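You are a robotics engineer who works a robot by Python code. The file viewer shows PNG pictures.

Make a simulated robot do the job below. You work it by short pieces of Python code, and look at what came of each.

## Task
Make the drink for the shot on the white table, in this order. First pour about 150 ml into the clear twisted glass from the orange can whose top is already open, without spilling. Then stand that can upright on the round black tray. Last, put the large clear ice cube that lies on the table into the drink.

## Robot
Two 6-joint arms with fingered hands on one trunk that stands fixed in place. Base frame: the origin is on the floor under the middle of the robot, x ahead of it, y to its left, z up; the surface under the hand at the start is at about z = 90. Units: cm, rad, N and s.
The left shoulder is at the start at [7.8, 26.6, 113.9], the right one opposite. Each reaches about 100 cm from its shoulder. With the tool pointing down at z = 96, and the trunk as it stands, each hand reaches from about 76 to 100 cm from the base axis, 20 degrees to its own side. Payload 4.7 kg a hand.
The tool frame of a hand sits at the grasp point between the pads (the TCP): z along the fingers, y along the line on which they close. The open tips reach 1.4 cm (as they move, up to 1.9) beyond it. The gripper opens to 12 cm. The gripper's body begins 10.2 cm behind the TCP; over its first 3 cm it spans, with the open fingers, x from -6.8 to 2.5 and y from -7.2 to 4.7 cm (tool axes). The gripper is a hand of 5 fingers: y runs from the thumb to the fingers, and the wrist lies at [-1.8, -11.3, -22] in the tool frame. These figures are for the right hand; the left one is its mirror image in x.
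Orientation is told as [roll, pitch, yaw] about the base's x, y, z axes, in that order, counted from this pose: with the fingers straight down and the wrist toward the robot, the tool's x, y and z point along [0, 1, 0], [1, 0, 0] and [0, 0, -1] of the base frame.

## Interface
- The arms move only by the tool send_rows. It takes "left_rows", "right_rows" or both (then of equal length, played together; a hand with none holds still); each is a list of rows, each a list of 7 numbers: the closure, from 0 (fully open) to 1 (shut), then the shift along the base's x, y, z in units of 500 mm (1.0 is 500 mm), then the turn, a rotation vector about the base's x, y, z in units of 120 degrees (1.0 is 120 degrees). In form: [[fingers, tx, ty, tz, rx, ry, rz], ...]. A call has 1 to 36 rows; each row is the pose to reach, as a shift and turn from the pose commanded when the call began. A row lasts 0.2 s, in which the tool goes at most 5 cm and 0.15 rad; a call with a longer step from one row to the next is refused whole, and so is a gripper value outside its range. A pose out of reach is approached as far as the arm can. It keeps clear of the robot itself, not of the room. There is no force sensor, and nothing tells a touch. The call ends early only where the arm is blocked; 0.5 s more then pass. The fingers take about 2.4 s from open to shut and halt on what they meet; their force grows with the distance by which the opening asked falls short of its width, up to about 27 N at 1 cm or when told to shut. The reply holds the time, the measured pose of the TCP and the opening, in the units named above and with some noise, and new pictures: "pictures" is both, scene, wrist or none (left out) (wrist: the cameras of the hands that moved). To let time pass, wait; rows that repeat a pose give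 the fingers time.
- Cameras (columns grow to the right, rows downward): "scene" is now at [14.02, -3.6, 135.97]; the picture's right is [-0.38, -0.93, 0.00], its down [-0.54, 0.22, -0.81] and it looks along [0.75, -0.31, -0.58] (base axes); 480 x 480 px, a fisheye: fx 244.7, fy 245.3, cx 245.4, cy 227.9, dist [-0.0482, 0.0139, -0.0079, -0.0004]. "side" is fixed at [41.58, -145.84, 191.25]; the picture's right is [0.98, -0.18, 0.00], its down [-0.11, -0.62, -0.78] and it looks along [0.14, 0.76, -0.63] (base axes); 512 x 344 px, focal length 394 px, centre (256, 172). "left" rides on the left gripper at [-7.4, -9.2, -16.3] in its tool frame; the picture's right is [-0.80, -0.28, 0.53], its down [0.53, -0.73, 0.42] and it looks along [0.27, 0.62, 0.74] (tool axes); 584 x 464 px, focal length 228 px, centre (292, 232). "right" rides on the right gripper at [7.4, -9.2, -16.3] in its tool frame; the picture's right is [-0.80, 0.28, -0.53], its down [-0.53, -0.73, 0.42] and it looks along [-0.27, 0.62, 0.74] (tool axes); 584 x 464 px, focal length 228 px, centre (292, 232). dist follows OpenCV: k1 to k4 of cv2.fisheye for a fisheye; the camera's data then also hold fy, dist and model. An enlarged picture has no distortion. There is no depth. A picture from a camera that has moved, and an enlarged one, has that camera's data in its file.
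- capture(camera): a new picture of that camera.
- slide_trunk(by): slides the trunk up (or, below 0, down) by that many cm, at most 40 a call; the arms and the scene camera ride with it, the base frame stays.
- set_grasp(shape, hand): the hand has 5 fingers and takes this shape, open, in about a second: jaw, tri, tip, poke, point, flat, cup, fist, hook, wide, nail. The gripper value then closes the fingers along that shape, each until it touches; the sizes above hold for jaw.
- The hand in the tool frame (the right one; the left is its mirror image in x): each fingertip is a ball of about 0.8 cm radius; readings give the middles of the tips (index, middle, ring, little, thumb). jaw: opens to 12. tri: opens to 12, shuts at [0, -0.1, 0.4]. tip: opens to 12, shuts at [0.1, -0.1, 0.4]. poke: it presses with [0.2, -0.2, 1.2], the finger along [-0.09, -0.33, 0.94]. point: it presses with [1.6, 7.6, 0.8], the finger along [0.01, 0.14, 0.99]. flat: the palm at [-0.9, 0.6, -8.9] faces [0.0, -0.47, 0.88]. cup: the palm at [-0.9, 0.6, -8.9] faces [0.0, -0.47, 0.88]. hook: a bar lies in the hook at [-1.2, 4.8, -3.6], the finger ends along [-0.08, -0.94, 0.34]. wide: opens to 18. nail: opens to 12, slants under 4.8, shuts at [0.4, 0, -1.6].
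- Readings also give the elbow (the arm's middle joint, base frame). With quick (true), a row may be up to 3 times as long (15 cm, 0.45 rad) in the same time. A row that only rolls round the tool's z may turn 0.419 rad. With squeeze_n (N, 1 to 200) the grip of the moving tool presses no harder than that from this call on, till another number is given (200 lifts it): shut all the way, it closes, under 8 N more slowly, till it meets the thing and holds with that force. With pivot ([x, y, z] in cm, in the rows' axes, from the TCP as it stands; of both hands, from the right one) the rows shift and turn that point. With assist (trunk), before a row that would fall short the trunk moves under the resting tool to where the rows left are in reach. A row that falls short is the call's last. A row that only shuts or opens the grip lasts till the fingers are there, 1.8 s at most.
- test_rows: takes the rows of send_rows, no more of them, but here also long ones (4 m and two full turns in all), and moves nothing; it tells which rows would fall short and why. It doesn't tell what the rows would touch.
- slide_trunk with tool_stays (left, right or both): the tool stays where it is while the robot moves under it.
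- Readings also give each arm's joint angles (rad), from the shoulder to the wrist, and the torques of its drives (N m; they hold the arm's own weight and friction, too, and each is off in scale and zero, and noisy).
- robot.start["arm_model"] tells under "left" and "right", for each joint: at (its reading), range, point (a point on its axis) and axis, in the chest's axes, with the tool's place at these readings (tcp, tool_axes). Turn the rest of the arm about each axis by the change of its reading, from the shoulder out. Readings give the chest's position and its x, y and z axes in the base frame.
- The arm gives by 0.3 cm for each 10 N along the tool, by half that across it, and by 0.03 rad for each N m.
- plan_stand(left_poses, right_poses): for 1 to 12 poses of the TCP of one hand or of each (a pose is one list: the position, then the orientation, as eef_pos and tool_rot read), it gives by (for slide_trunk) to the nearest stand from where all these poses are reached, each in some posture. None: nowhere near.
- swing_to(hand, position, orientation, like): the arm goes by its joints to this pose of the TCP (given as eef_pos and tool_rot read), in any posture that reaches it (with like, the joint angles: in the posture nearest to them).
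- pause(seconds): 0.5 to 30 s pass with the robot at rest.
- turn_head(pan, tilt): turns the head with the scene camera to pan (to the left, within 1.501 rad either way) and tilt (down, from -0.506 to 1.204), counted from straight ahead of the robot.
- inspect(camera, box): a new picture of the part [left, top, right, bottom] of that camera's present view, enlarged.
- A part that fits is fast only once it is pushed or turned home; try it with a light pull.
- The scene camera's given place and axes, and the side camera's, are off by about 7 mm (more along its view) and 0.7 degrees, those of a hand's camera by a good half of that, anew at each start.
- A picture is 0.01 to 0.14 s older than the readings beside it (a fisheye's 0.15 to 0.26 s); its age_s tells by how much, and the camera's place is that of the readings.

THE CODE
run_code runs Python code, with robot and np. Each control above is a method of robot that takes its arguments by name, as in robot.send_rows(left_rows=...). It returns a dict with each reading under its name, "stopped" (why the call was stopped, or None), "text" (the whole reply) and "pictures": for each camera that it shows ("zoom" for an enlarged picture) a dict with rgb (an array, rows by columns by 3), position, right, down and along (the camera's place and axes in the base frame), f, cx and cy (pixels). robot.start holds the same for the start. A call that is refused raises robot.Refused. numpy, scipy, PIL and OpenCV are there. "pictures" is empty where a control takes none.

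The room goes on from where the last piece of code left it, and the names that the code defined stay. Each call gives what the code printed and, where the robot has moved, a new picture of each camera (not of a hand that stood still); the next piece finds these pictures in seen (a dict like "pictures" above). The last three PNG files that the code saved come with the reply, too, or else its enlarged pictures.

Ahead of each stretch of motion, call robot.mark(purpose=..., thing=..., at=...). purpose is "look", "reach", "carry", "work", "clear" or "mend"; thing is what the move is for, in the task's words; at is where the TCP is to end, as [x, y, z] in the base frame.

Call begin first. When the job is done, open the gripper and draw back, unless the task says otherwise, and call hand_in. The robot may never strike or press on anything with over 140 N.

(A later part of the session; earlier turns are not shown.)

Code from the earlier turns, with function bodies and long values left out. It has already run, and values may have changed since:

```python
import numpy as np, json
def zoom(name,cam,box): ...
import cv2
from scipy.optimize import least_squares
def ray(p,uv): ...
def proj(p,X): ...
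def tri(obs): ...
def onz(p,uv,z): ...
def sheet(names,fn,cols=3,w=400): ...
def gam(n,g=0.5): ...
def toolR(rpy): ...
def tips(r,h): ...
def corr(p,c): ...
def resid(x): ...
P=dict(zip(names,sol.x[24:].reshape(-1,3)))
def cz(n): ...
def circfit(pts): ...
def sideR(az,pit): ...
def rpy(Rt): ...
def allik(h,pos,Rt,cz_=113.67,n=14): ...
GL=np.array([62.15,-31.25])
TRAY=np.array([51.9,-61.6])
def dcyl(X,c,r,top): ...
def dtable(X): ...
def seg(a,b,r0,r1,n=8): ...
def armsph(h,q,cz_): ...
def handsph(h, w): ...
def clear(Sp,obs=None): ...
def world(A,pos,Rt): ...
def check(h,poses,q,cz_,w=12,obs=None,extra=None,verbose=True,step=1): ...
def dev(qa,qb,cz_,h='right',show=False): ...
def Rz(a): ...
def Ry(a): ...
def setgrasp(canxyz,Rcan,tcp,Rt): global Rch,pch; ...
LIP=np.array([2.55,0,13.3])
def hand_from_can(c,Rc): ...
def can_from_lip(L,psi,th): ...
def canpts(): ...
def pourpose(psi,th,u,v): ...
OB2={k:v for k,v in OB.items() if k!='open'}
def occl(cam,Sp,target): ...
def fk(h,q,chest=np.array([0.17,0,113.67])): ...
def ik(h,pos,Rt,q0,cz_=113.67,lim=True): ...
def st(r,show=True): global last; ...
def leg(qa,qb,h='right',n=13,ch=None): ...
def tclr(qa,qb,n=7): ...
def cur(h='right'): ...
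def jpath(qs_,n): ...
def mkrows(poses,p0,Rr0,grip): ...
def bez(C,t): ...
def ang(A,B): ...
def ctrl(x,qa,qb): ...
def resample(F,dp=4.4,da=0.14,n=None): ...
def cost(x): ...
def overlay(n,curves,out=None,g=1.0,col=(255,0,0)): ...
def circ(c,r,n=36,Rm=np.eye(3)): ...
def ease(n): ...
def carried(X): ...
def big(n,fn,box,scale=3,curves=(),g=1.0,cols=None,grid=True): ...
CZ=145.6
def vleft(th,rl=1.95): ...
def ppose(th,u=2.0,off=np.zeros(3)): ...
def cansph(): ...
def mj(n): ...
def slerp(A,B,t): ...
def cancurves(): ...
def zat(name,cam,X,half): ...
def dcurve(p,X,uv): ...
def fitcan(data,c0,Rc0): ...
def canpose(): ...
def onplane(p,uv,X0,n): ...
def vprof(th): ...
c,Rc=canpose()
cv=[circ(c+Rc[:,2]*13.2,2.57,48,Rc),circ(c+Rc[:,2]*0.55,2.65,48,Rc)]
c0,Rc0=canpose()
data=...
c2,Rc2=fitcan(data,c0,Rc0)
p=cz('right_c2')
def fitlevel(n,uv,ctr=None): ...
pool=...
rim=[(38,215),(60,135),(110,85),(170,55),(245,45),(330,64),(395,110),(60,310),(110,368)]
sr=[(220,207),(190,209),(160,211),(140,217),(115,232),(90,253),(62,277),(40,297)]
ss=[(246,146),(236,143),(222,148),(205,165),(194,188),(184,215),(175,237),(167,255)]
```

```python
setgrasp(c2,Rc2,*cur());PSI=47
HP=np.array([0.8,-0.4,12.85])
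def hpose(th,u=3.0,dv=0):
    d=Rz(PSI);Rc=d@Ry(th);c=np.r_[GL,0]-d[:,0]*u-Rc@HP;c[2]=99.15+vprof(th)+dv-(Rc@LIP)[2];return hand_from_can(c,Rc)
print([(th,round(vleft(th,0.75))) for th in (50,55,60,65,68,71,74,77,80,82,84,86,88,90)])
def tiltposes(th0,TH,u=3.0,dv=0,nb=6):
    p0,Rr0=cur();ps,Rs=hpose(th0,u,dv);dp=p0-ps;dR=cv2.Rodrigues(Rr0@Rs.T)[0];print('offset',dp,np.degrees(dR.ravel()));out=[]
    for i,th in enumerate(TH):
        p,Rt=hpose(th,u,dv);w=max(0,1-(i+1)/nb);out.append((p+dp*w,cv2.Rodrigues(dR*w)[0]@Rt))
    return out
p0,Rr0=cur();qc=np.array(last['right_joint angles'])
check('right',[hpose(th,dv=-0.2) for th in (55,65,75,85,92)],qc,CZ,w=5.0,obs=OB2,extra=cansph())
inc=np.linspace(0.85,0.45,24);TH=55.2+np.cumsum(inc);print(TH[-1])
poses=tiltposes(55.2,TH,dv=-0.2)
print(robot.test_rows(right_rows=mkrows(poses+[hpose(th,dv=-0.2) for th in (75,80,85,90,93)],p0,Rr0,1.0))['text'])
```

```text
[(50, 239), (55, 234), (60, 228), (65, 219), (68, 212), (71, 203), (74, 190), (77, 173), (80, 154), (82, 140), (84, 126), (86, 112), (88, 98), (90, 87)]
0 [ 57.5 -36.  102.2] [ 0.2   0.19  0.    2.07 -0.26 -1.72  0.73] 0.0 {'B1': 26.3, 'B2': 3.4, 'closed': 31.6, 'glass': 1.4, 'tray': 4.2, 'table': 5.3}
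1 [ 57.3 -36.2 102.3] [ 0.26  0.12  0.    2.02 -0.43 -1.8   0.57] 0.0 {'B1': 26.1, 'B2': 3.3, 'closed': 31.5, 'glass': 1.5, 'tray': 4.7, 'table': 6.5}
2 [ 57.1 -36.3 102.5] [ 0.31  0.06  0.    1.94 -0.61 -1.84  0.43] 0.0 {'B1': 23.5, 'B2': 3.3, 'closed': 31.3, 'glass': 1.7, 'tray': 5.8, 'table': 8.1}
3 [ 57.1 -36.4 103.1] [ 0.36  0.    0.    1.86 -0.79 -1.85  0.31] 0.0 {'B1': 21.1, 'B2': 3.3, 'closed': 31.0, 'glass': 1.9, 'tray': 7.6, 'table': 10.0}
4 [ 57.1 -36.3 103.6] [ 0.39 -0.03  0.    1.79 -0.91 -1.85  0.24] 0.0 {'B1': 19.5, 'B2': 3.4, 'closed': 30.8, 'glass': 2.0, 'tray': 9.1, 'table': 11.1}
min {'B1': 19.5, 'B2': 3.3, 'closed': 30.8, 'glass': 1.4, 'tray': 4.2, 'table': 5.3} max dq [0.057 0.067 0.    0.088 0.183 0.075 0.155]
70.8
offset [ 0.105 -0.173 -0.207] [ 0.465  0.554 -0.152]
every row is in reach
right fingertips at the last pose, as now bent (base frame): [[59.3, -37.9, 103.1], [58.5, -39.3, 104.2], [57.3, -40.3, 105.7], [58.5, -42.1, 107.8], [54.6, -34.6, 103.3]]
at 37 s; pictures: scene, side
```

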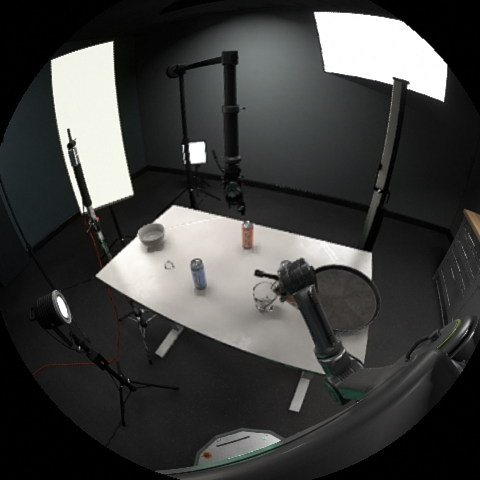

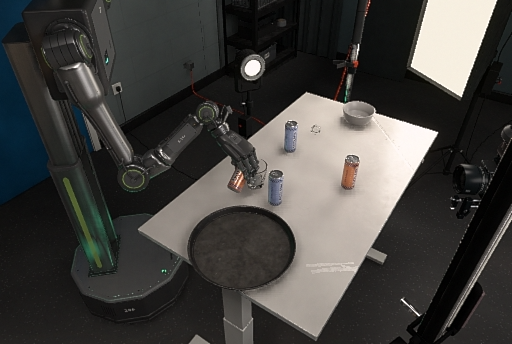

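```python
V0=vleft(55.2,0.75);thg=np.arange(50,95,1.0);Vg=np.array([vleft(t,0.75) for t in thg])
def th_of(V): return np.interp(-np.asarray(V),-Vg,thg)
inc=np.r_[0.6,1.1,np.linspace(1.25,0.42,21)];TH=55.2+np.cumsum(inc);print(TH[-1])
poses=tiltposes(55.2,TH,dv=-0.2)
rows=mkrows(poses,p0,Rr0,1.0)
robot.mark(purpose='work',thing='pour from the orange can into the glass',at=[float(v) for v in poses[-1][0]])
r=robot.send_rows(right_rows=rows)
zoom('right_f2','right',[120,130,320,290]);zoom('scene_f2','scene',[238,270,292,324])
st(r)
print(np.degrees(np.arccos(canpose()[1][2,2])))
```

```text
74.435
offset [ 0.105 -0.173 -0.207] [ 0.465  0.554 -0.152]
right_f2 (464, 584, 3) 659.9 500.8 295.8
scene_f2 (480, 480, 3) 1790.6 84.8 -294.2
{'stopped': None, 'time_s': 43.2, 'right_eef_pos': [57.23, -36.46, 102.55], 'right_tool_rot': [-0.271, -0.047, -0.726], 'right_width': 4.2, 'right_fingertips': [[0.73, 2.66, 0.4], [-1.3, 2.96, 0.37], [-3.32, 2.69, -0.03], [-4.99, 4.85, -1.4], [-0.04, -3.17, 0.3]], 'right_joint angles': [0.304, 0.065, 0.0, 1.963, -0.606, -1.84, 0.435], 'right_joint torques': [16.92, 3.84, 0.14, 7.43, -0.97, 1.54, 0.05], 'right_elbow': [23.34, -28.71, 105.91], "right joints allow a turn about the tool's z of": [0.698, -2.269], 'chest position': [0.48, 0.16, 145.56]}
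74.632609473326
at 43 s; pictures: scene, right, side, 114_zoom.png, 115_zoom.png
```

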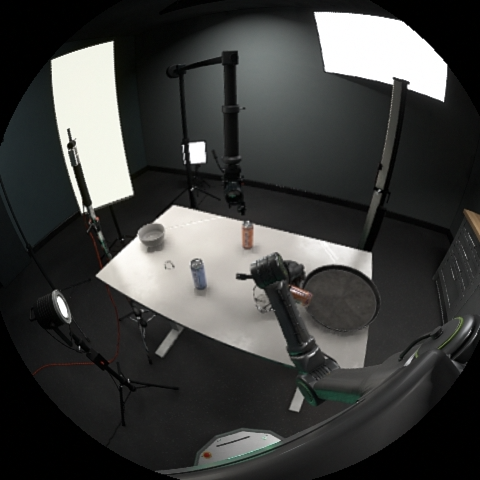

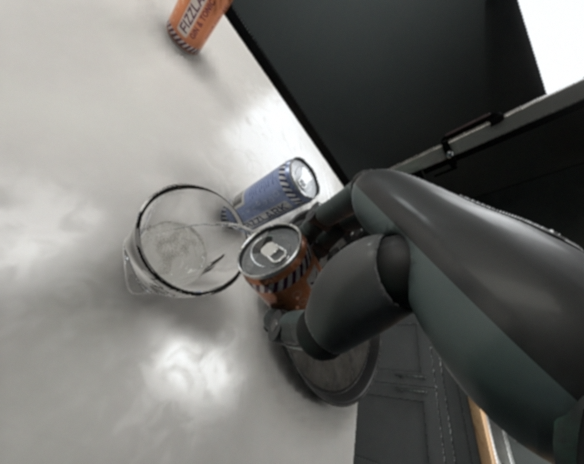

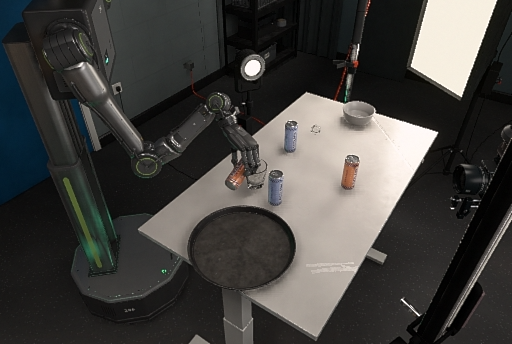

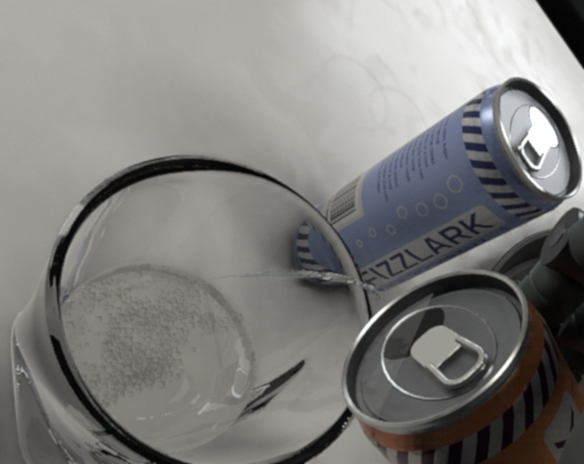

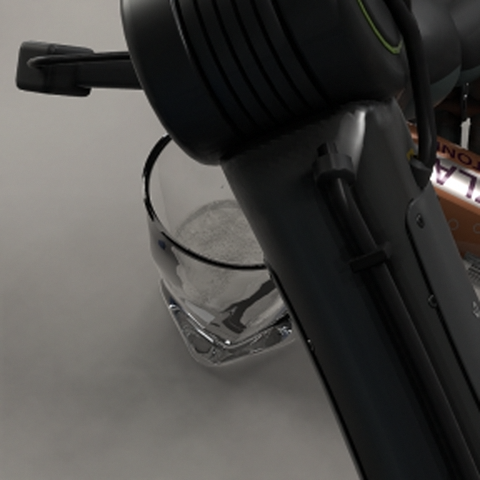

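```python
r=robot.capture(camera='right');print(r['text'],r['taken'])
zoom('right_r2','right',[115,175,275,302]);zoom('right_c3','right',[222,215,298,285]);zoom('scene_r2','scene',[244,278,286,320]);zoom('side_r2','side',[216,150,284,196])
c,Rc=canpose()
big('right_r2','a.png',(0,0,584,464),2,[circ(np.r_[GL,99.1],4.63,60)],g=0.9);big('right_c3','b.png',(60,20,584,464),2,[circ(c+Rc[:,2]*13.2,2.57,48,Rc)],g=0.7);big('side_r2','c.png',(40,20,420,344),3,[circ(c+Rc[:,2]*0.6,2.65,48,Rc)],g=0.7)
```

```text
taken 
right_r2 (464, 584, 3) 830.6 646.0 208.3
right_c3 (464, 584, 3) 1508.4 504.1 112.7
scene_r2 (480, 480, 3) 1790.6 86.3 -305.7
side_r2 (344, 512, 3) 2950.0 300.9 164.5
at 44 s; pictures: a.png, b.png, c.png
```

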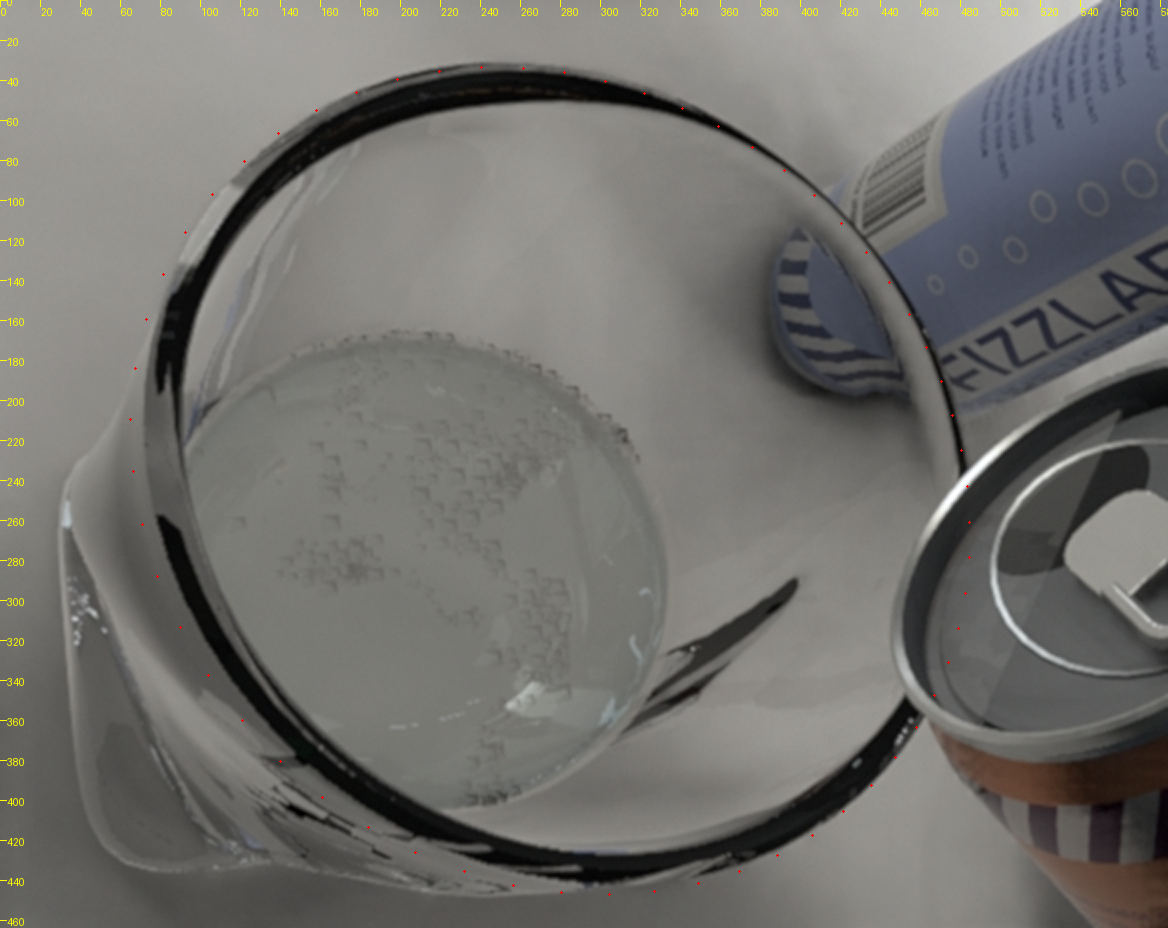

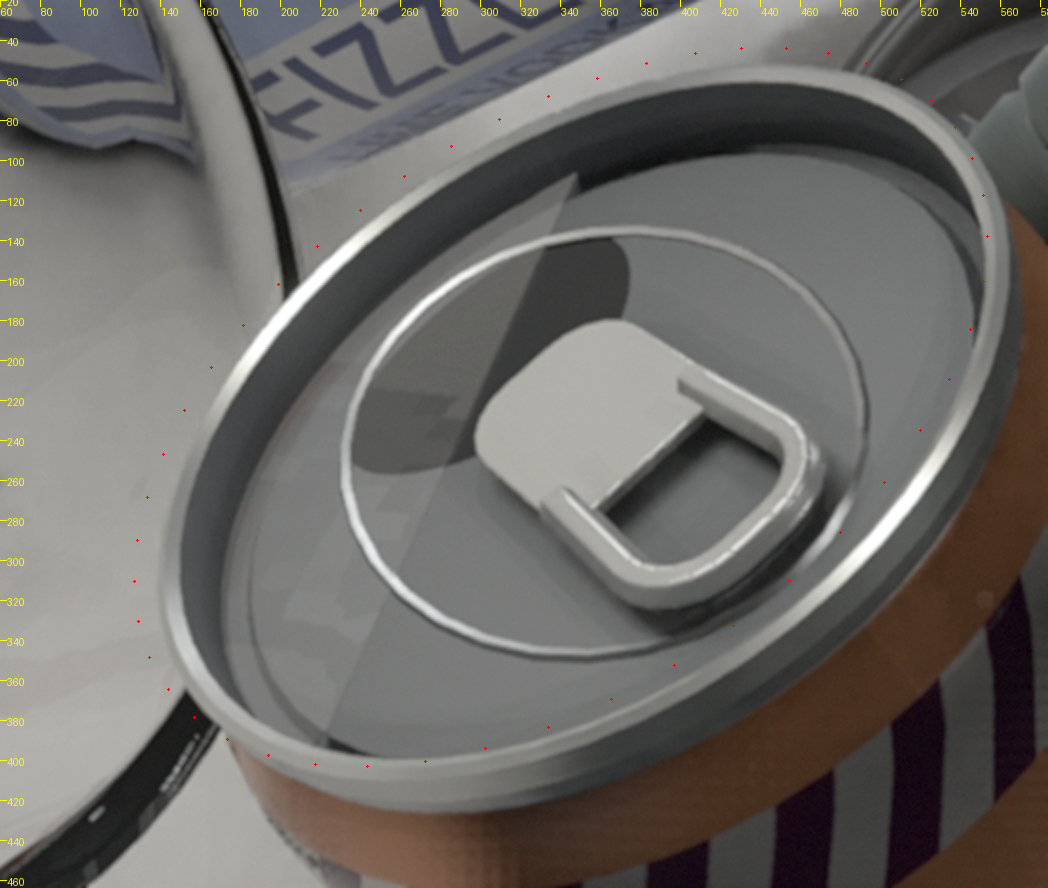

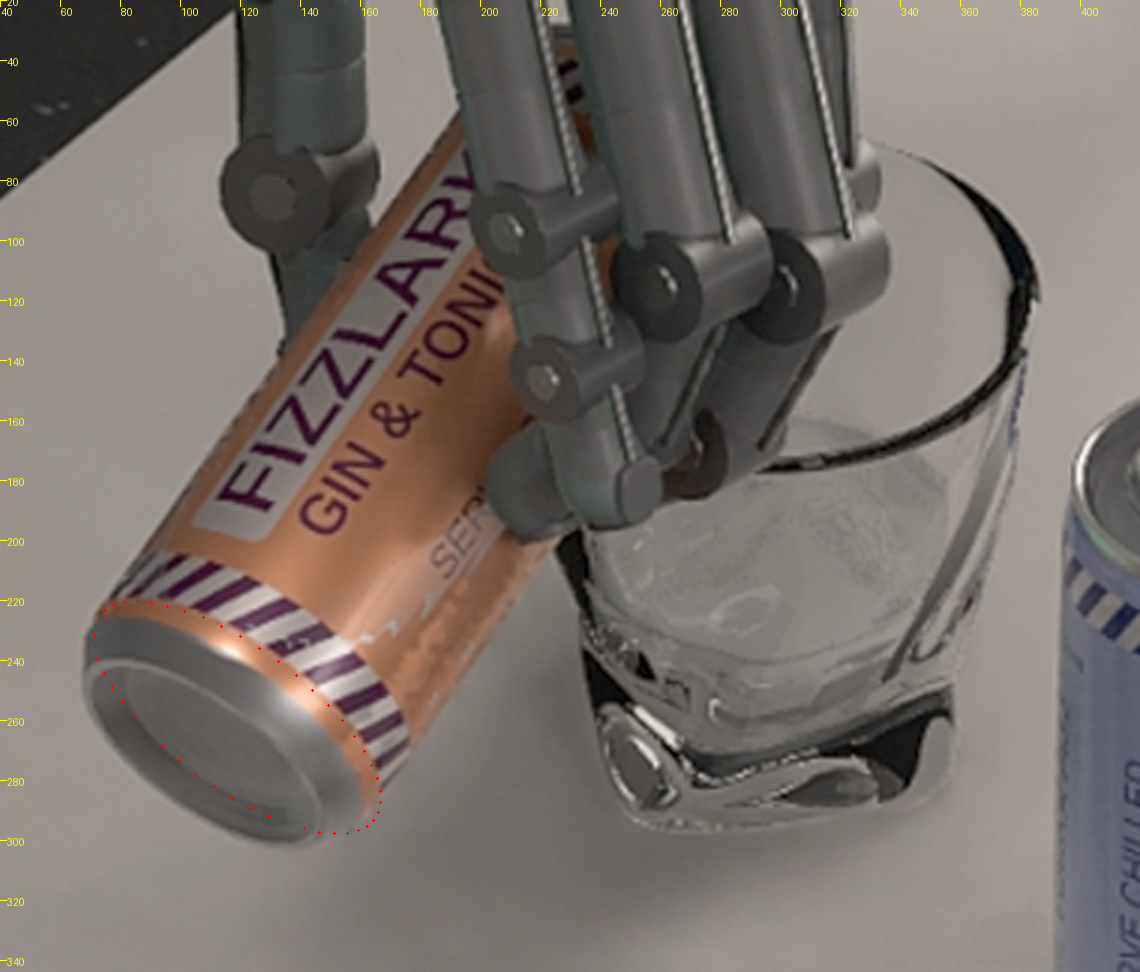

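```python
c0,Rc0=canpose()
data=[('right_c3',13.2,2.57,[(139,310),(150,255),(185,190),(255,124),(325,83),(395,58),(455,52),(505,65),(548,105),(160,375)],0.06),
('right_c3',13.3,2.48,[(240,402),(340,386),(440,325),(525,228),(557,140)],0.08),
('side_r2',0.6,2.65,[(68,238),(85,224),(125,237),(152,265),(161,288)],0.1)]
c3,Rc3=fitcan(data,c0,Rc0)
print('tilt',np.degrees(np.arccos(Rc3[2,2])),'az',np.degrees(np.arctan2(Rc3[1,2],Rc3[0,2])),'lip',c3+Rc3@LIP)
for u in[(225,388),(285,255),(333,142)]:
    X=onplane(cz('right_c3'),u,c3+Rc3[:,2]*12.85,Rc3[:,2]);print(u,(X-c3)@Rc3,X)
rim=[(72,200),(85,135),(125,78),(185,42),(255,31),(330,48),(400,91),(455,155),(478,215),(440,385),(375,428),(300,442),(215,425),(140,372),(90,295)]
ctr,rr=circfit([onz(cz('right_r2'),u,99.05) for u in rim]);print('rim',ctr,rr)
pool=[(93,222),(120,193),(160,173),(205,167),(250,176),(290,199),(320,238),(333,285),(326,332),(305,368),(270,394),(230,404)]
print(fitlevel('right_r2',pool,ctr))
for z in (93,93.3,93.6,94): print(z,circfit([onz(cz('right_r2'),u,z) for u in pool]),np.linalg.norm(onz(cz('side_r2'),(312,160),z)[:2]-[62.1,-31.15]))
zl,rl=fitlevel('right_r2',pool,ctr)[0]
big('scene_r2','a.png',(80,60,380,400),3,[circ(np.r_[GL,99.1],4.63,60),circ(np.r_[GL,zl],rl,60)],g=0.8)
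```

```text
fit [-0.168  0.033 -0.088] [ 0.429 -0.629] res 1.1
tilt 74.0031871125942 az 46.53667413318428 lip [ 60.422 -32.701 101.753]
(225, 388) [ 0.854  1.998 12.85 ] [ 58.352 -31.98  103.259]
(285, 255) [ 0.908  0.184 12.85 ] [ 59.679 -33.217 103.208]
(333, 142) [ 1.006 -1.607 12.85 ] [ 60.997 -34.429 103.114]
rim [ 62.231 -31.32 ] 4.613739945479881
(array([94.058,  3.138]), np.float64(0.031645078252626954))
93 (array([ 62.458, -31.79 ]), np.float64(3.29140076498863)) 4.36718365183073
93.3 (array([ 62.392, -31.657]), np.float64(3.247860272242842)) 4.004076208736533
93.6 (array([ 62.326, -31.525]), np.float64(3.2043197794954996)) 3.642368727921222
94 (array([ 62.238, -31.349]), np.float64(3.1462657891680412)) 3.1630997371336167
at 44 s; pictures: a.png
```

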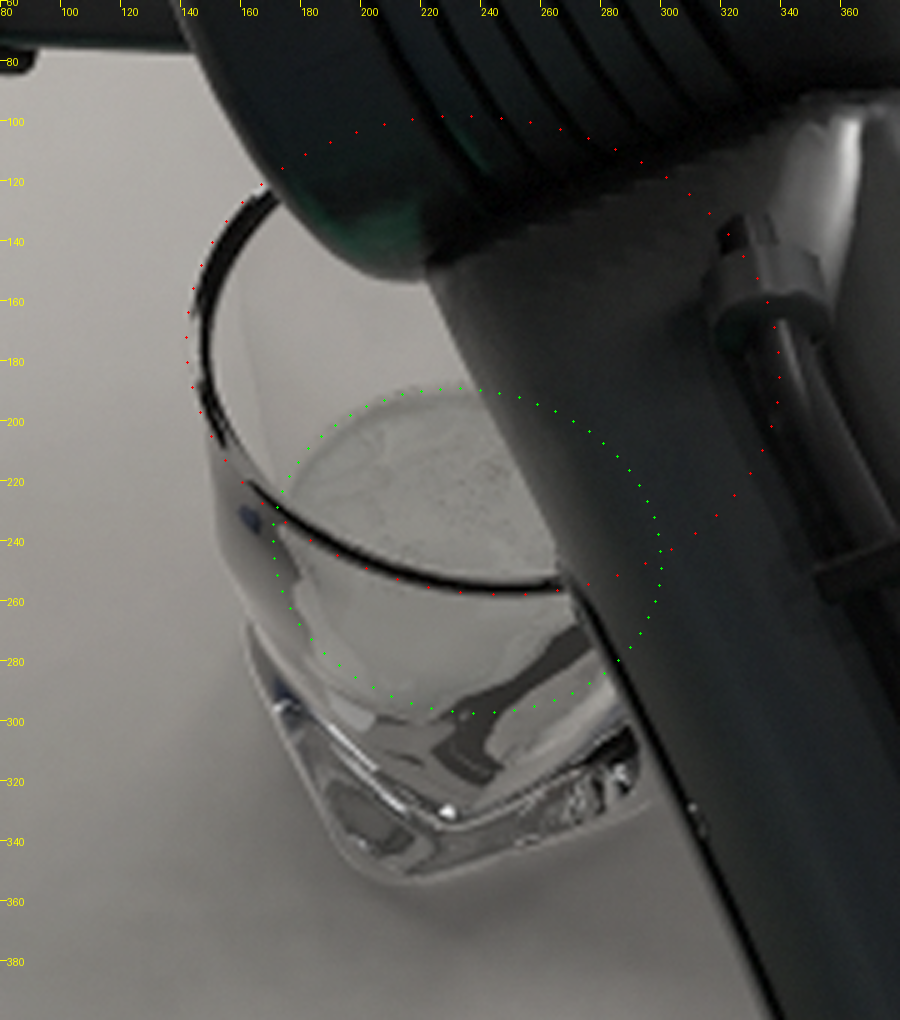

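```python
setgrasp(c3,Rc3,*cur())
Vg=np.array([vleft(t,0.93) for t in thg]);print([(t,round(v)) for t,v in zip(thg,Vg) if t>=74])
Va,Vb=np.interp(74.0,thg,Vg),np.interp(86.5,thg,Vg)
w=np.r_[0.5,np.ones(33),0.8,0.5];TH=th_of(Va+(Vb-Va)*np.cumsum(w)/w.sum());print(Va,Vb)
p0,Rr0=cur();qc=np.array(last['right_joint angles'])
poses=tiltposes(74.0,TH,dv=-0.2,nb=10)
check('right',poses[::7],qc,CZ,w=5.0,obs=OB2,extra=cansph(),verbose=False)
rows=mkrows(poses,p0,Rr0,1.0)
t=robot.test_rows(right_rows=rows);print(t['text'][:60])
if 'short' not in t['text']:
    robot.mark(purpose='work',thing='pour from the orange can into the glass',at=[float(v) for v in poses[-1][0]])
    r=robot.send_rows(right_rows=rows)
    zoom('right_f3','right',[90,130,320,313])
    st(r)
    print(np.degrees(np.arccos(canpose()[1][2,2])))
```

```text
[(np.float64(74.0), 181), (np.float64(75.0), 175), (np.float64(76.0), 169), (np.float64(77.0), 162), (np.float64(78.0), 156), (np.float64(79.0), 149), (np.float64(80.0), 142), (np.float64(81.0), 135), (np.float64(82.0), 128), (np.float64(83.0), 121), (np.float64(84.0), 114), (np.float64(85.0), 108), (np.float64(86.0), 101), (np.float64(87.0), 94), (np.float64(88.0), 87), (np.float64(89.0), 80), (np.float64(90.0), 72), (np.float64(91.0), 67), (np.float64(92.0), 61), (np.float64(93.0), 55), (np.float64(94.0), 49)]
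180.74112000000002 97.14432000000002
offset [-0.045 -0.173  0.062] [-0.013 -0.009 -0.468]
min {'B1': 20.5, 'B2': 3.1, 'closed': 30.8, 'glass': 1.7, 'tray': 5.7, 'table': 8.0} max dq [0.013 0.019 0.    0.023 0.049 0.003 0.04 ]
every row is in reach
right fingertips at the last pose, as 
right_f3 (464, 584, 3) 577.0 512.6 258.6
{'stopped': None, 'time_s': 52.0, 'right_eef_pos': [57.19, -36.34, 103.15], 'right_tool_rot': [-0.488, -0.034, -0.709], 'right_width': 4.2, 'right_fingertips': [[0.73, 2.66, 0.4], [-1.3, 2.96, 0.37], [-3.18, 2.57, 0.0], [-4.99, 4.85, -1.4], [-0.04, -3.17, 0.3]], 'right_joint angles': [0.363, -0.007, 0.0, 1.855, -0.824, -1.854, 0.274], 'right_joint torques': [17.56, 2.36, 0.06, 7.11, -1.22, 1.34, 0.09], 'right_elbow': [25.3, -24.89, 106.6], "right joints allow a turn about the tool's z of": [0.698, -1.571], 'chest position': [0.41, 0.21, 145.5]}
86.44530378549513
at 52 s; pictures: scene, right, side, 124_zoom.png
```

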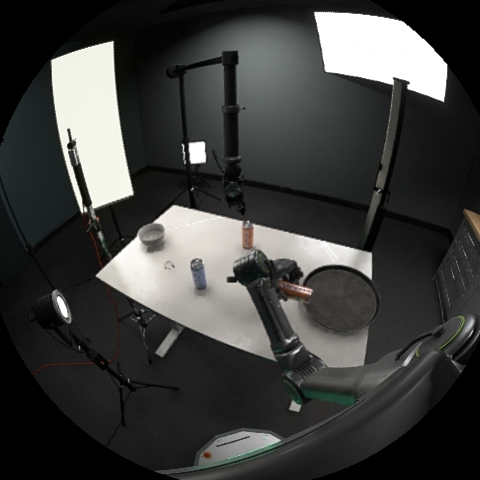

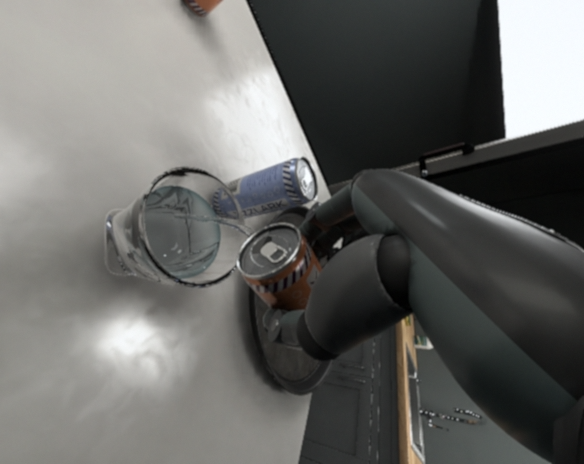

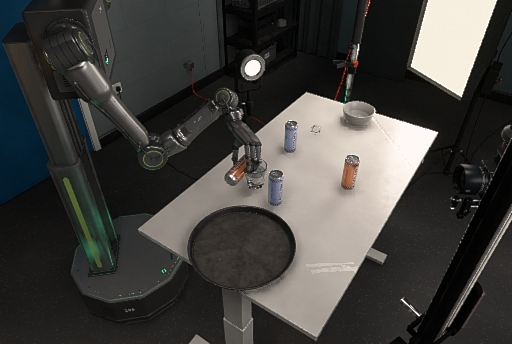

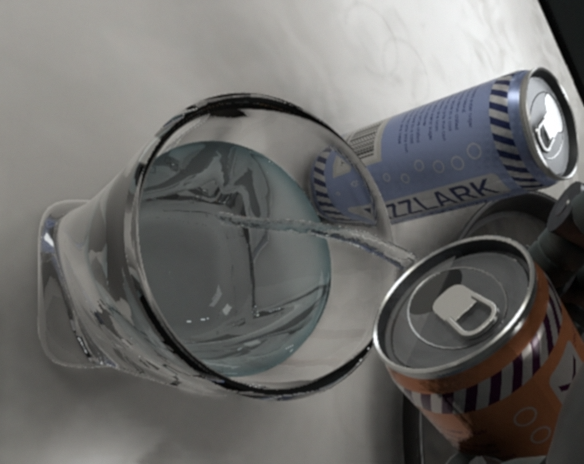

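```python
zoom('right_r3','right',[100,160,270,295]);zoom('right_c4','right',[222,215,298,285]);zoom('side_r3','side',[216,150,284,196]);zoom('right_r3b','right',[100,160,270,295])
c,Rc=canpose()
big('right_r3b','a.png',(0,0,584,464),2,[circ(np.r_[GL,99.1],4.63,60)],g=0.9);big('right_c4','b.png',(60,20,584,464),2,[circ(c+Rc[:,2]*13.2,2.57,48,Rc)],g=0.7);big('side_r3','c.png',(40,20,420,344),3,[circ(c+Rc[:,2]*0.6,2.65,48,Rc)],g=0.7)
```

```text
right_r3 (464, 584, 3) 781.8 659.6 247.5
right_c4 (464, 584, 3) 1508.4 504.1 112.7
side_r3 (344, 512, 3) 2950.0 300.9 164.5
right_r3b (464, 584, 3) 781.8 659.6 247.5
at 53 s; pictures: a.png, b.png, c.png
```

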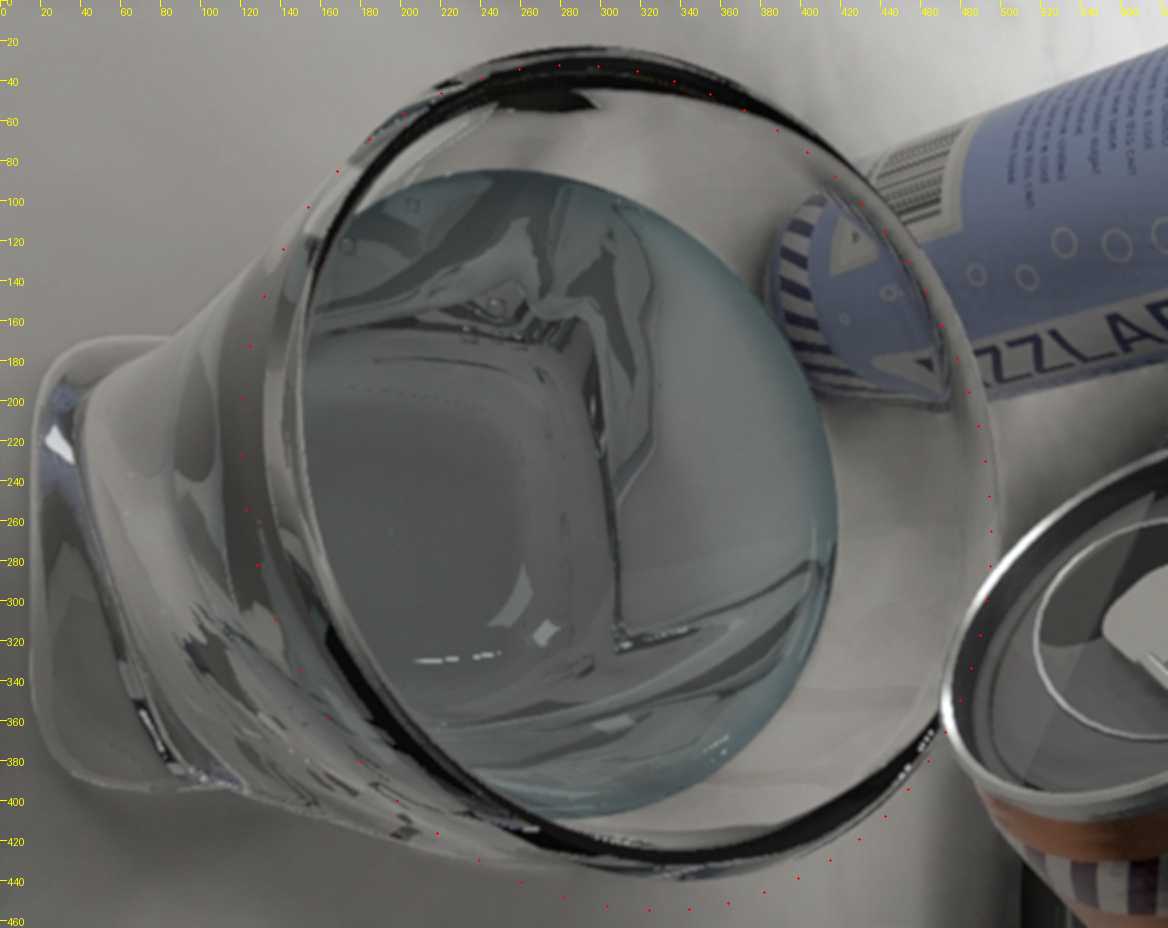

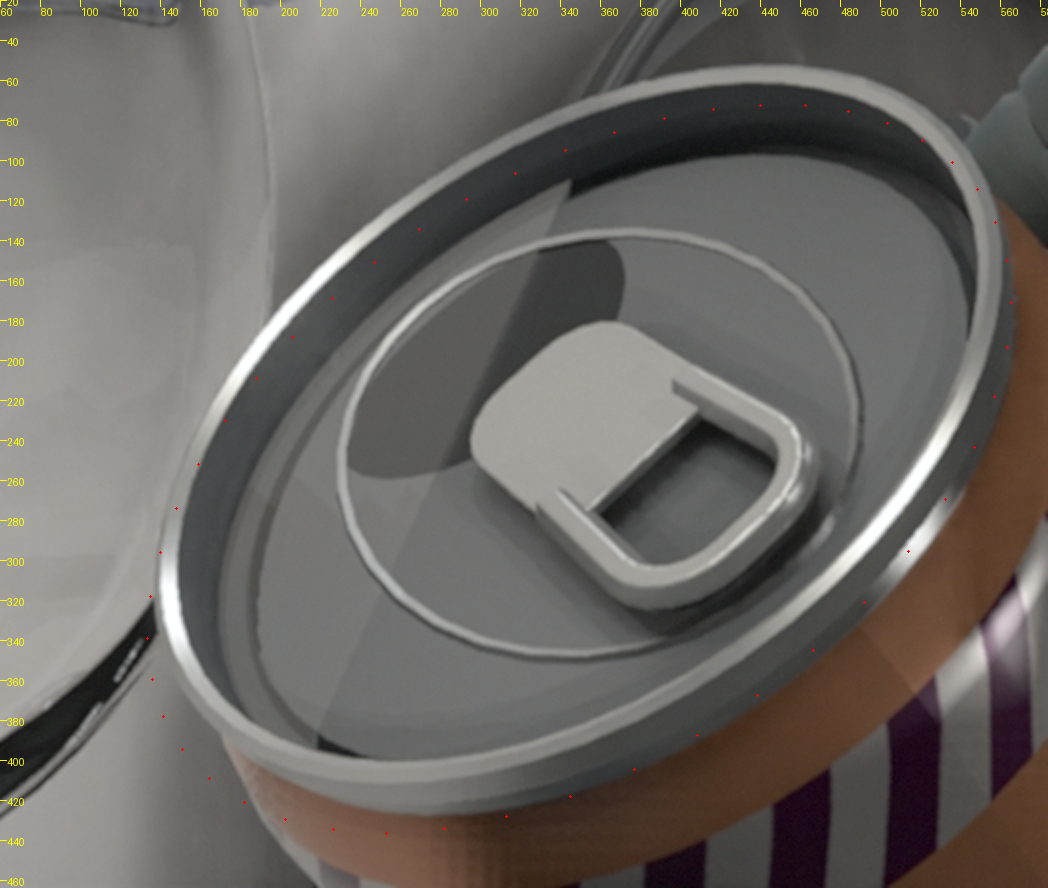

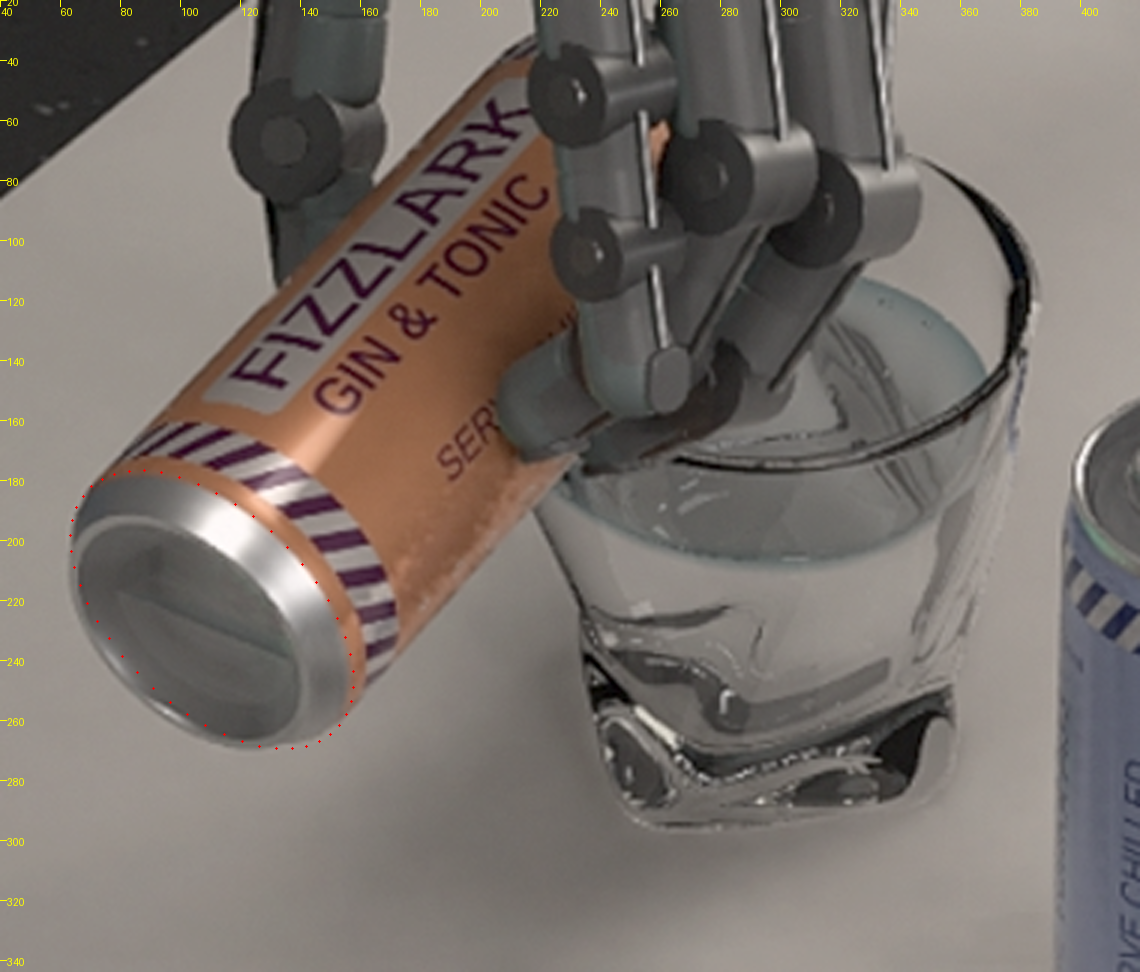

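```python
rim=[(132,200),(140,150),(168,90),(215,43),(290,23),(360,42),(420,80),(470,145),(497,220),(465,378),(410,423),(340,439),(270,425),(200,378),(150,300)]
ctr,rr=circfit([onz(cz('right_r3b'),u,99.05) for u in rim]);print('rim',ctr,rr)
pool=[(178,108),(210,91),(250,85),(295,92),(340,115),(380,154),(407,205),(418,260),(412,315),(388,362),(350,395),(300,409)]
print('hand cam',fitlevel('right_r3b',pool,ctr))
print('side',fitlevel('side_r3',[(328,115),(345,122),(360,134),(368,147),(240,194),(270,205),(305,209),(335,204)],np.array([62.1,-31.15])))
c0,Rc0=canpose()
data=[('right_c4',13.2,2.57,[(137,310),(148,255),(183,190),(253,124),(323,83),(393,58),(450,52),(503,65),(545,105),(158,375)],0.06),
('right_c4',13.3,2.48,[(240,403),(340,386),(440,325),(524,228),(555,140)],0.08),
('side_r3',0.6,2.65,[(63,200),(85,178),(120,190),(145,218),(156,250)],0.1)]
c4,Rc4=fitcan(data,c0,Rc0);th4=np.degrees(np.arccos(Rc4[2,2]))
print('tilt',th4)
for u in[(220,385),(280,257),(330,145)]:
    X=onplane(cz('right_c4'),u,c4+Rc4[:,2]*12.85,Rc4[:,2]);print(u,(X-c4)@Rc4,X)
for u in[(85,218),(135,241)]:
    X=onplane(cz('side_r3'),u,c4+Rc4[:,2]*0.35,Rc4[:,2]);print('bottom',u,(X-c4)@Rc4,X)
print(vleft(55.2,0.73),vleft(74,0.91),vleft(th4,0.93))
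```

```text
rim [ 62.399 -31.475] 4.635091065810992
hand cam (array([96.711,  3.899]), np.float64(0.06105332075459319))
side (array([96.504,  3.919]), np.float64(0.09228706956272147))
fit [ 0.026  0.207 -0.214] [ 1.227 -1.037] res 1.4
tilt 85.41504665202572
(220, 385) [ 0.869  1.987 12.85 ] [ 58.581 -31.769 102.992]
(280, 257) [ 0.93   0.217 12.85 ] [ 59.852 -33.    102.921]
(330, 145) [ 1.029 -1.586 12.85 ] [ 61.148 -34.252 102.81 ]
bottom (85, 218) [0.059 1.315 0.35 ] [ 50.321 -41.208 102.797]
bottom (135, 241) [ 0.086 -1.555  0.35 ] [ 52.378 -43.209 102.752]
234.48473600000003 181.79891200000003 104.61081600000001
at 53 s; pictures: none, as the robot has not moved
```

```python
zat('scene_ice2','scene',P['ice'],14);zat('left_ice2','left',P['ice'],16);zat('side_ice2','side',P['ice'],14)
zat('scene_tray2','scene',np.r_[TRAY,91],48)
from scipy.spatial import ConvexHull
_d=np.array([[np.cos(a)*np.cos(b),np.sin(a)*np.cos(b),np.sin(b)] for a in np.linspace(0,2*np.pi,24,endpoint=False) for b in np.linspace(-np.pi/2,np.pi/2,13)])
def cubepts(x,rr=0.3):
    return (np.sign(_d+1e-9)*(x[3]/2-rr)+_d*rr)@Rz(x[2]).T+[x[0],x[1],90+x[3]/2]
def hull3(p,X): return X[ConvexHull(proj(p,X)).vertices]
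icedata=[('side_ice',[(265,120),(293,168),(267,215),(210,215),(181,170),(208,123)]),('left_ice',[(295,158),(381,205),(361,310),(262,369),(179,320),(198,218)]),('scene_ice',[(266,213),(296,250),(278,292),(229,297),(198,262),(217,221)])]
def f(x): return np.concatenate([dcurve(cz(n),hull3(cz(n),cubepts(x)),uv) for n,uv in icedata])
best=min([least_squares(f,[96,-0.4,a,3.3],diff_step=1e-4) for a in (-40,-20,1,20,40)],key=lambda s:s.cost);ICE=best.x;print(ICE,np.abs(best.fun).max())
def edges(x):
    h=x[3]/2;E=[]
    for a in (-h,h):
        for b in (-h,h):
            t=np.linspace(-h,h,9)[:,None];o=np.ones((9,1));E+=[np.c_[t,a*o,b*o],np.c_[a*o,t,b*o],np.c_[a*o,b*o,t]]
    return np.vstack(E)@Rz(x[2]).T+[x[0],x[1],90+h]
sheet([overlay(n,[edges(ICE)]) for n in('scene_ice2','left_ice2','side_ice2','left_ice')],'a.png',2)
big('scene_tray2','b.png',(0,0,480,480),2,[circ(np.r_[TRAY,92.5],17.5,90),circ(np.r_[TRAY,90.4],15.4,90)],g=0.5)
big('side_tray','c.png',(140,50,400,260),4,[circ(np.r_[TRAY,92.5],17.5,90),circ(np.r_[TRAY,90.4],15.4,90)],g=0.5)
```

```text
scene_ice2 (480, 480, 3) 1790.6 830.3 -47.7
left_ice2 (464, 584, 3) 3299.7 -1694.5 1348.5
side_ice2 (344, 512, 3) 4846.4 -475.0 700.3
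scene_tray2 (480, 480, 3) 852.7 -168.8 -57.1
[96.088 -0.359 34.457  3.303] 0.22836463105484484
at 53 s; pictures: a.png, b.png, c.png
```

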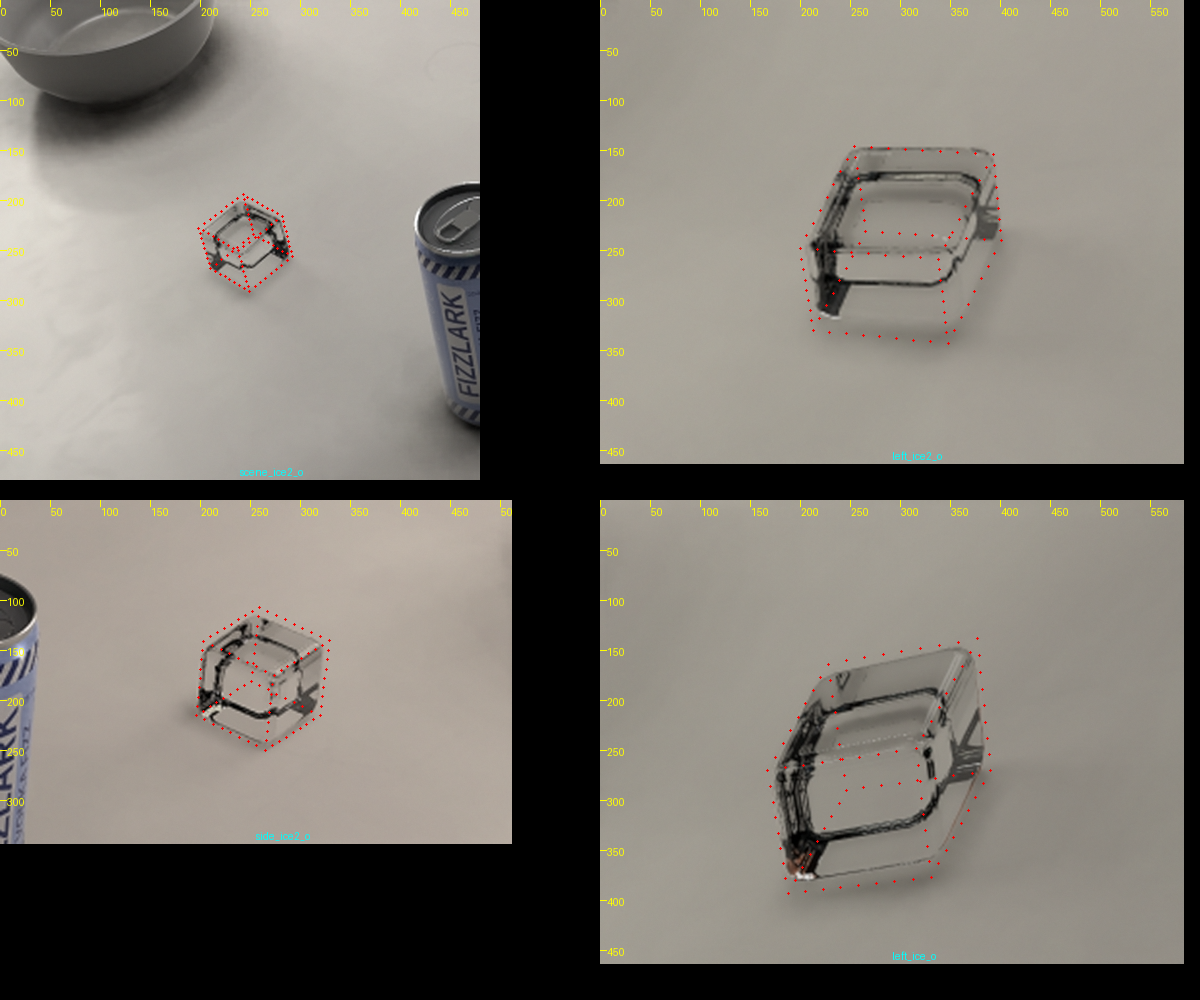

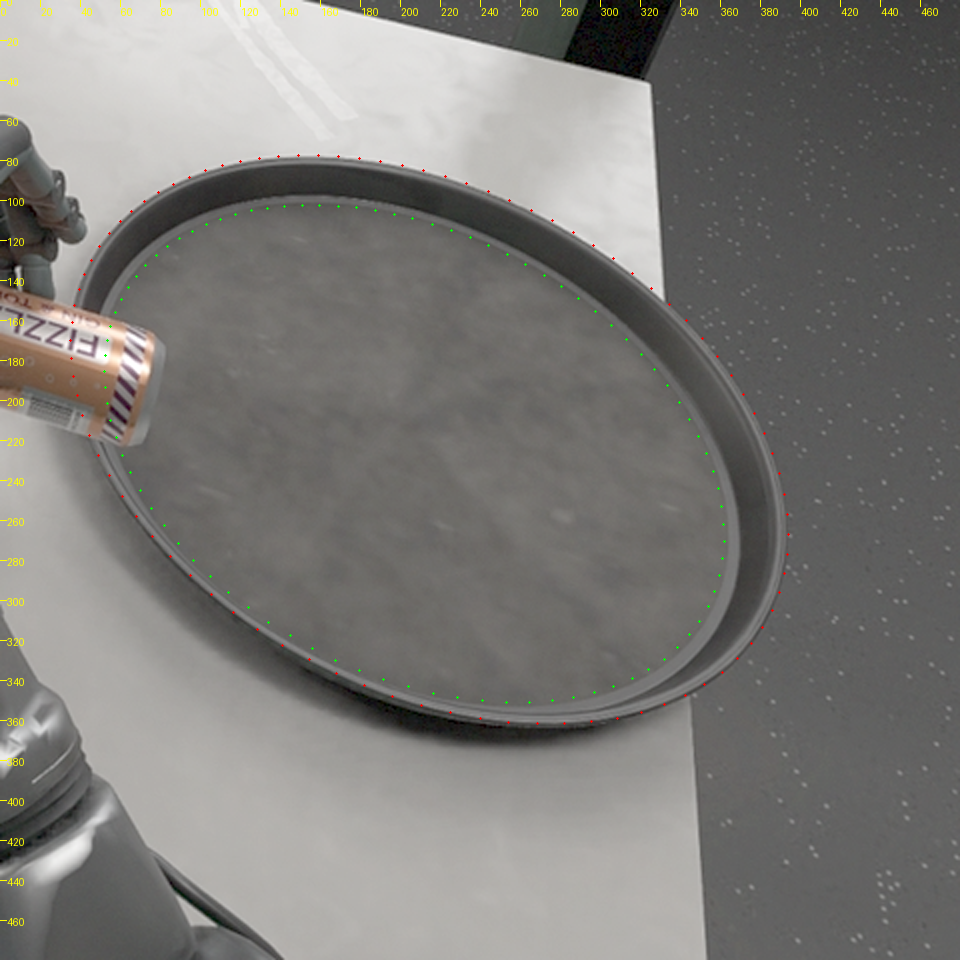

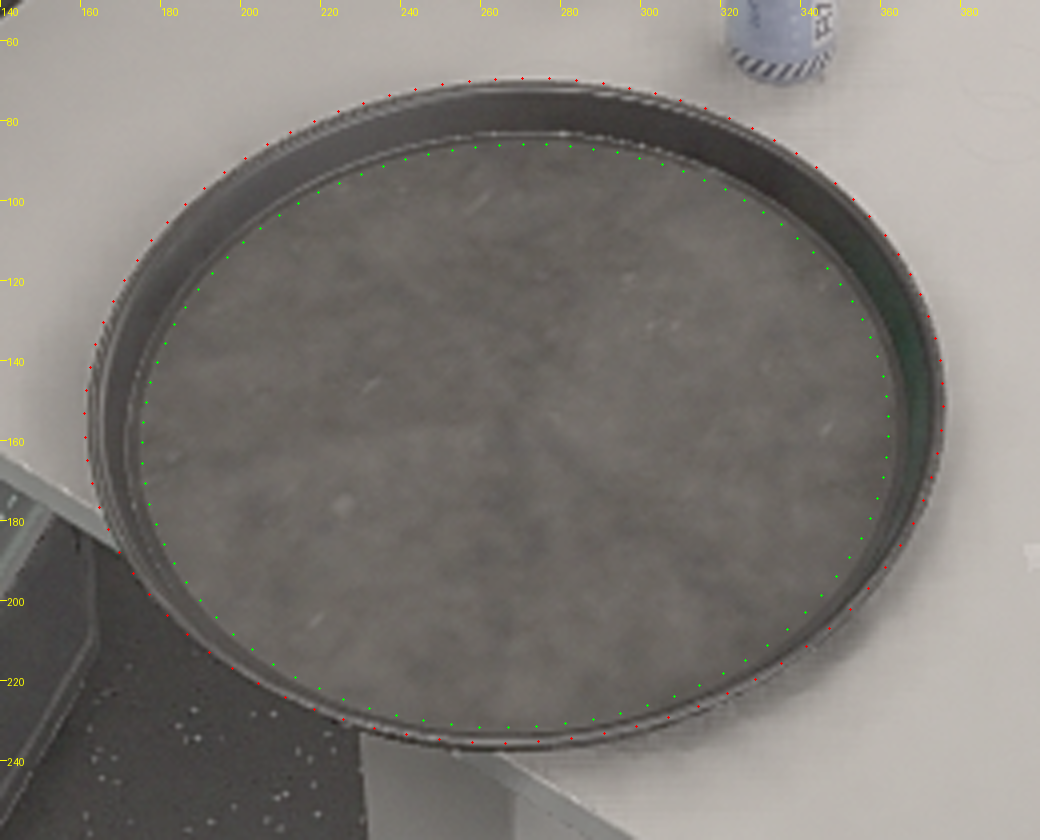

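```python
print(tri([(cz('side_tray'),(226,176)),(cz('scene_tray2'),(281,258))]))
setgrasp(c4,Rc4,*cur())
SPOT=np.array([53.0,-60.0])
qc=np.array(last['right_joint angles'])
for psi in (47,25,5,-15,-35):
    p,Rt=hand_from_can(np.r_[SPOT,90.4],Rz(psi));print(psi,end=' ');check('right',[(p,Rt)],[0.2,0.8,0,1.7,1,-1,1.0],CZ,w=9,obs={k:v for k,v in OB2.items() if k!='tray'})
print(Rch,pch)
```

```text
(array([ 44.29, -65.17,  90.34]), [0.05, 0.05])
47 0 [ 53.4 -59.9  99. ] [-0.25  0.88  0.    1.54  1.64 -0.19  0.37] 0.0 {'B1': 50.3, 'B2': 18.3, 'closed': 42.2, 'glass': 21.6, 'table': 4.8}
min {'B1': 50.3, 'B2': 18.3, 'closed': 42.2, 'glass': 21.6, 'table': 4.8} max dq None
25 0 [ 53.4 -60.   99. ] [-0.28  0.76  0.    1.76 -0.18 -0.46  2.18] 0.0 {'B1': 48.6, 'B2': 16.3, 'closed': 44.3, 'glass': 20.0, 'table': 4.8}
min {'B1': 48.6, 'B2': 16.3, 'closed': 44.3, 'glass': 20.0, 'table': 4.8} max dq None
5 0 [ 53.4 -60.2  99. ] [-0.22  0.59  0.    1.85 -0.44 -0.88  2.33] 0.0 {'B1': 47.6, 'B2': 14.9, 'closed': 42.5, 'glass': 19.3, 'table': 4.8}
min {'B1': 47.6, 'B2': 14.9, 'closed': 42.5, 'glass': 19.3, 'table': 4.8} max dq None
-15 0 [ 53.3 -60.3  99. ] [-0.11  0.43  0.    1.84 -0.65 -1.23  2.4 ] 0.0 {'B1': 45.7, 'B2': 14.0, 'closed': 41.1, 'glass': 18.7, 'table': 4.8}
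min {'B1': 45.7, 'B2': 14.0, 'closed': 41.1, 'glass': 18.7, 'table': 4.8} max dq None
-35 0 [ 53.2 -60.4  99. ] [ 0.05  0.32  0.    1.73 -0.83 -1.55  2.5 ] 0.0 {'B1': 38.4, 'B2': 13.5, 'closed': 40.1, 'glass': 12.4, 'table': 4.8}
min {'B1': 38.4, 'B2': 13.5, 'closed': 40.1, 'glass': 12.4, 'table': 4.8} max dq None
[[ 0.538 -0.035  0.842]
 [ 0.037 -0.997 -0.065]
 [ 0.842  0.066 -0.535]] [ 0.359 -0.206  8.632]
at 53 s; pictures: none, as the robot has not moved
```

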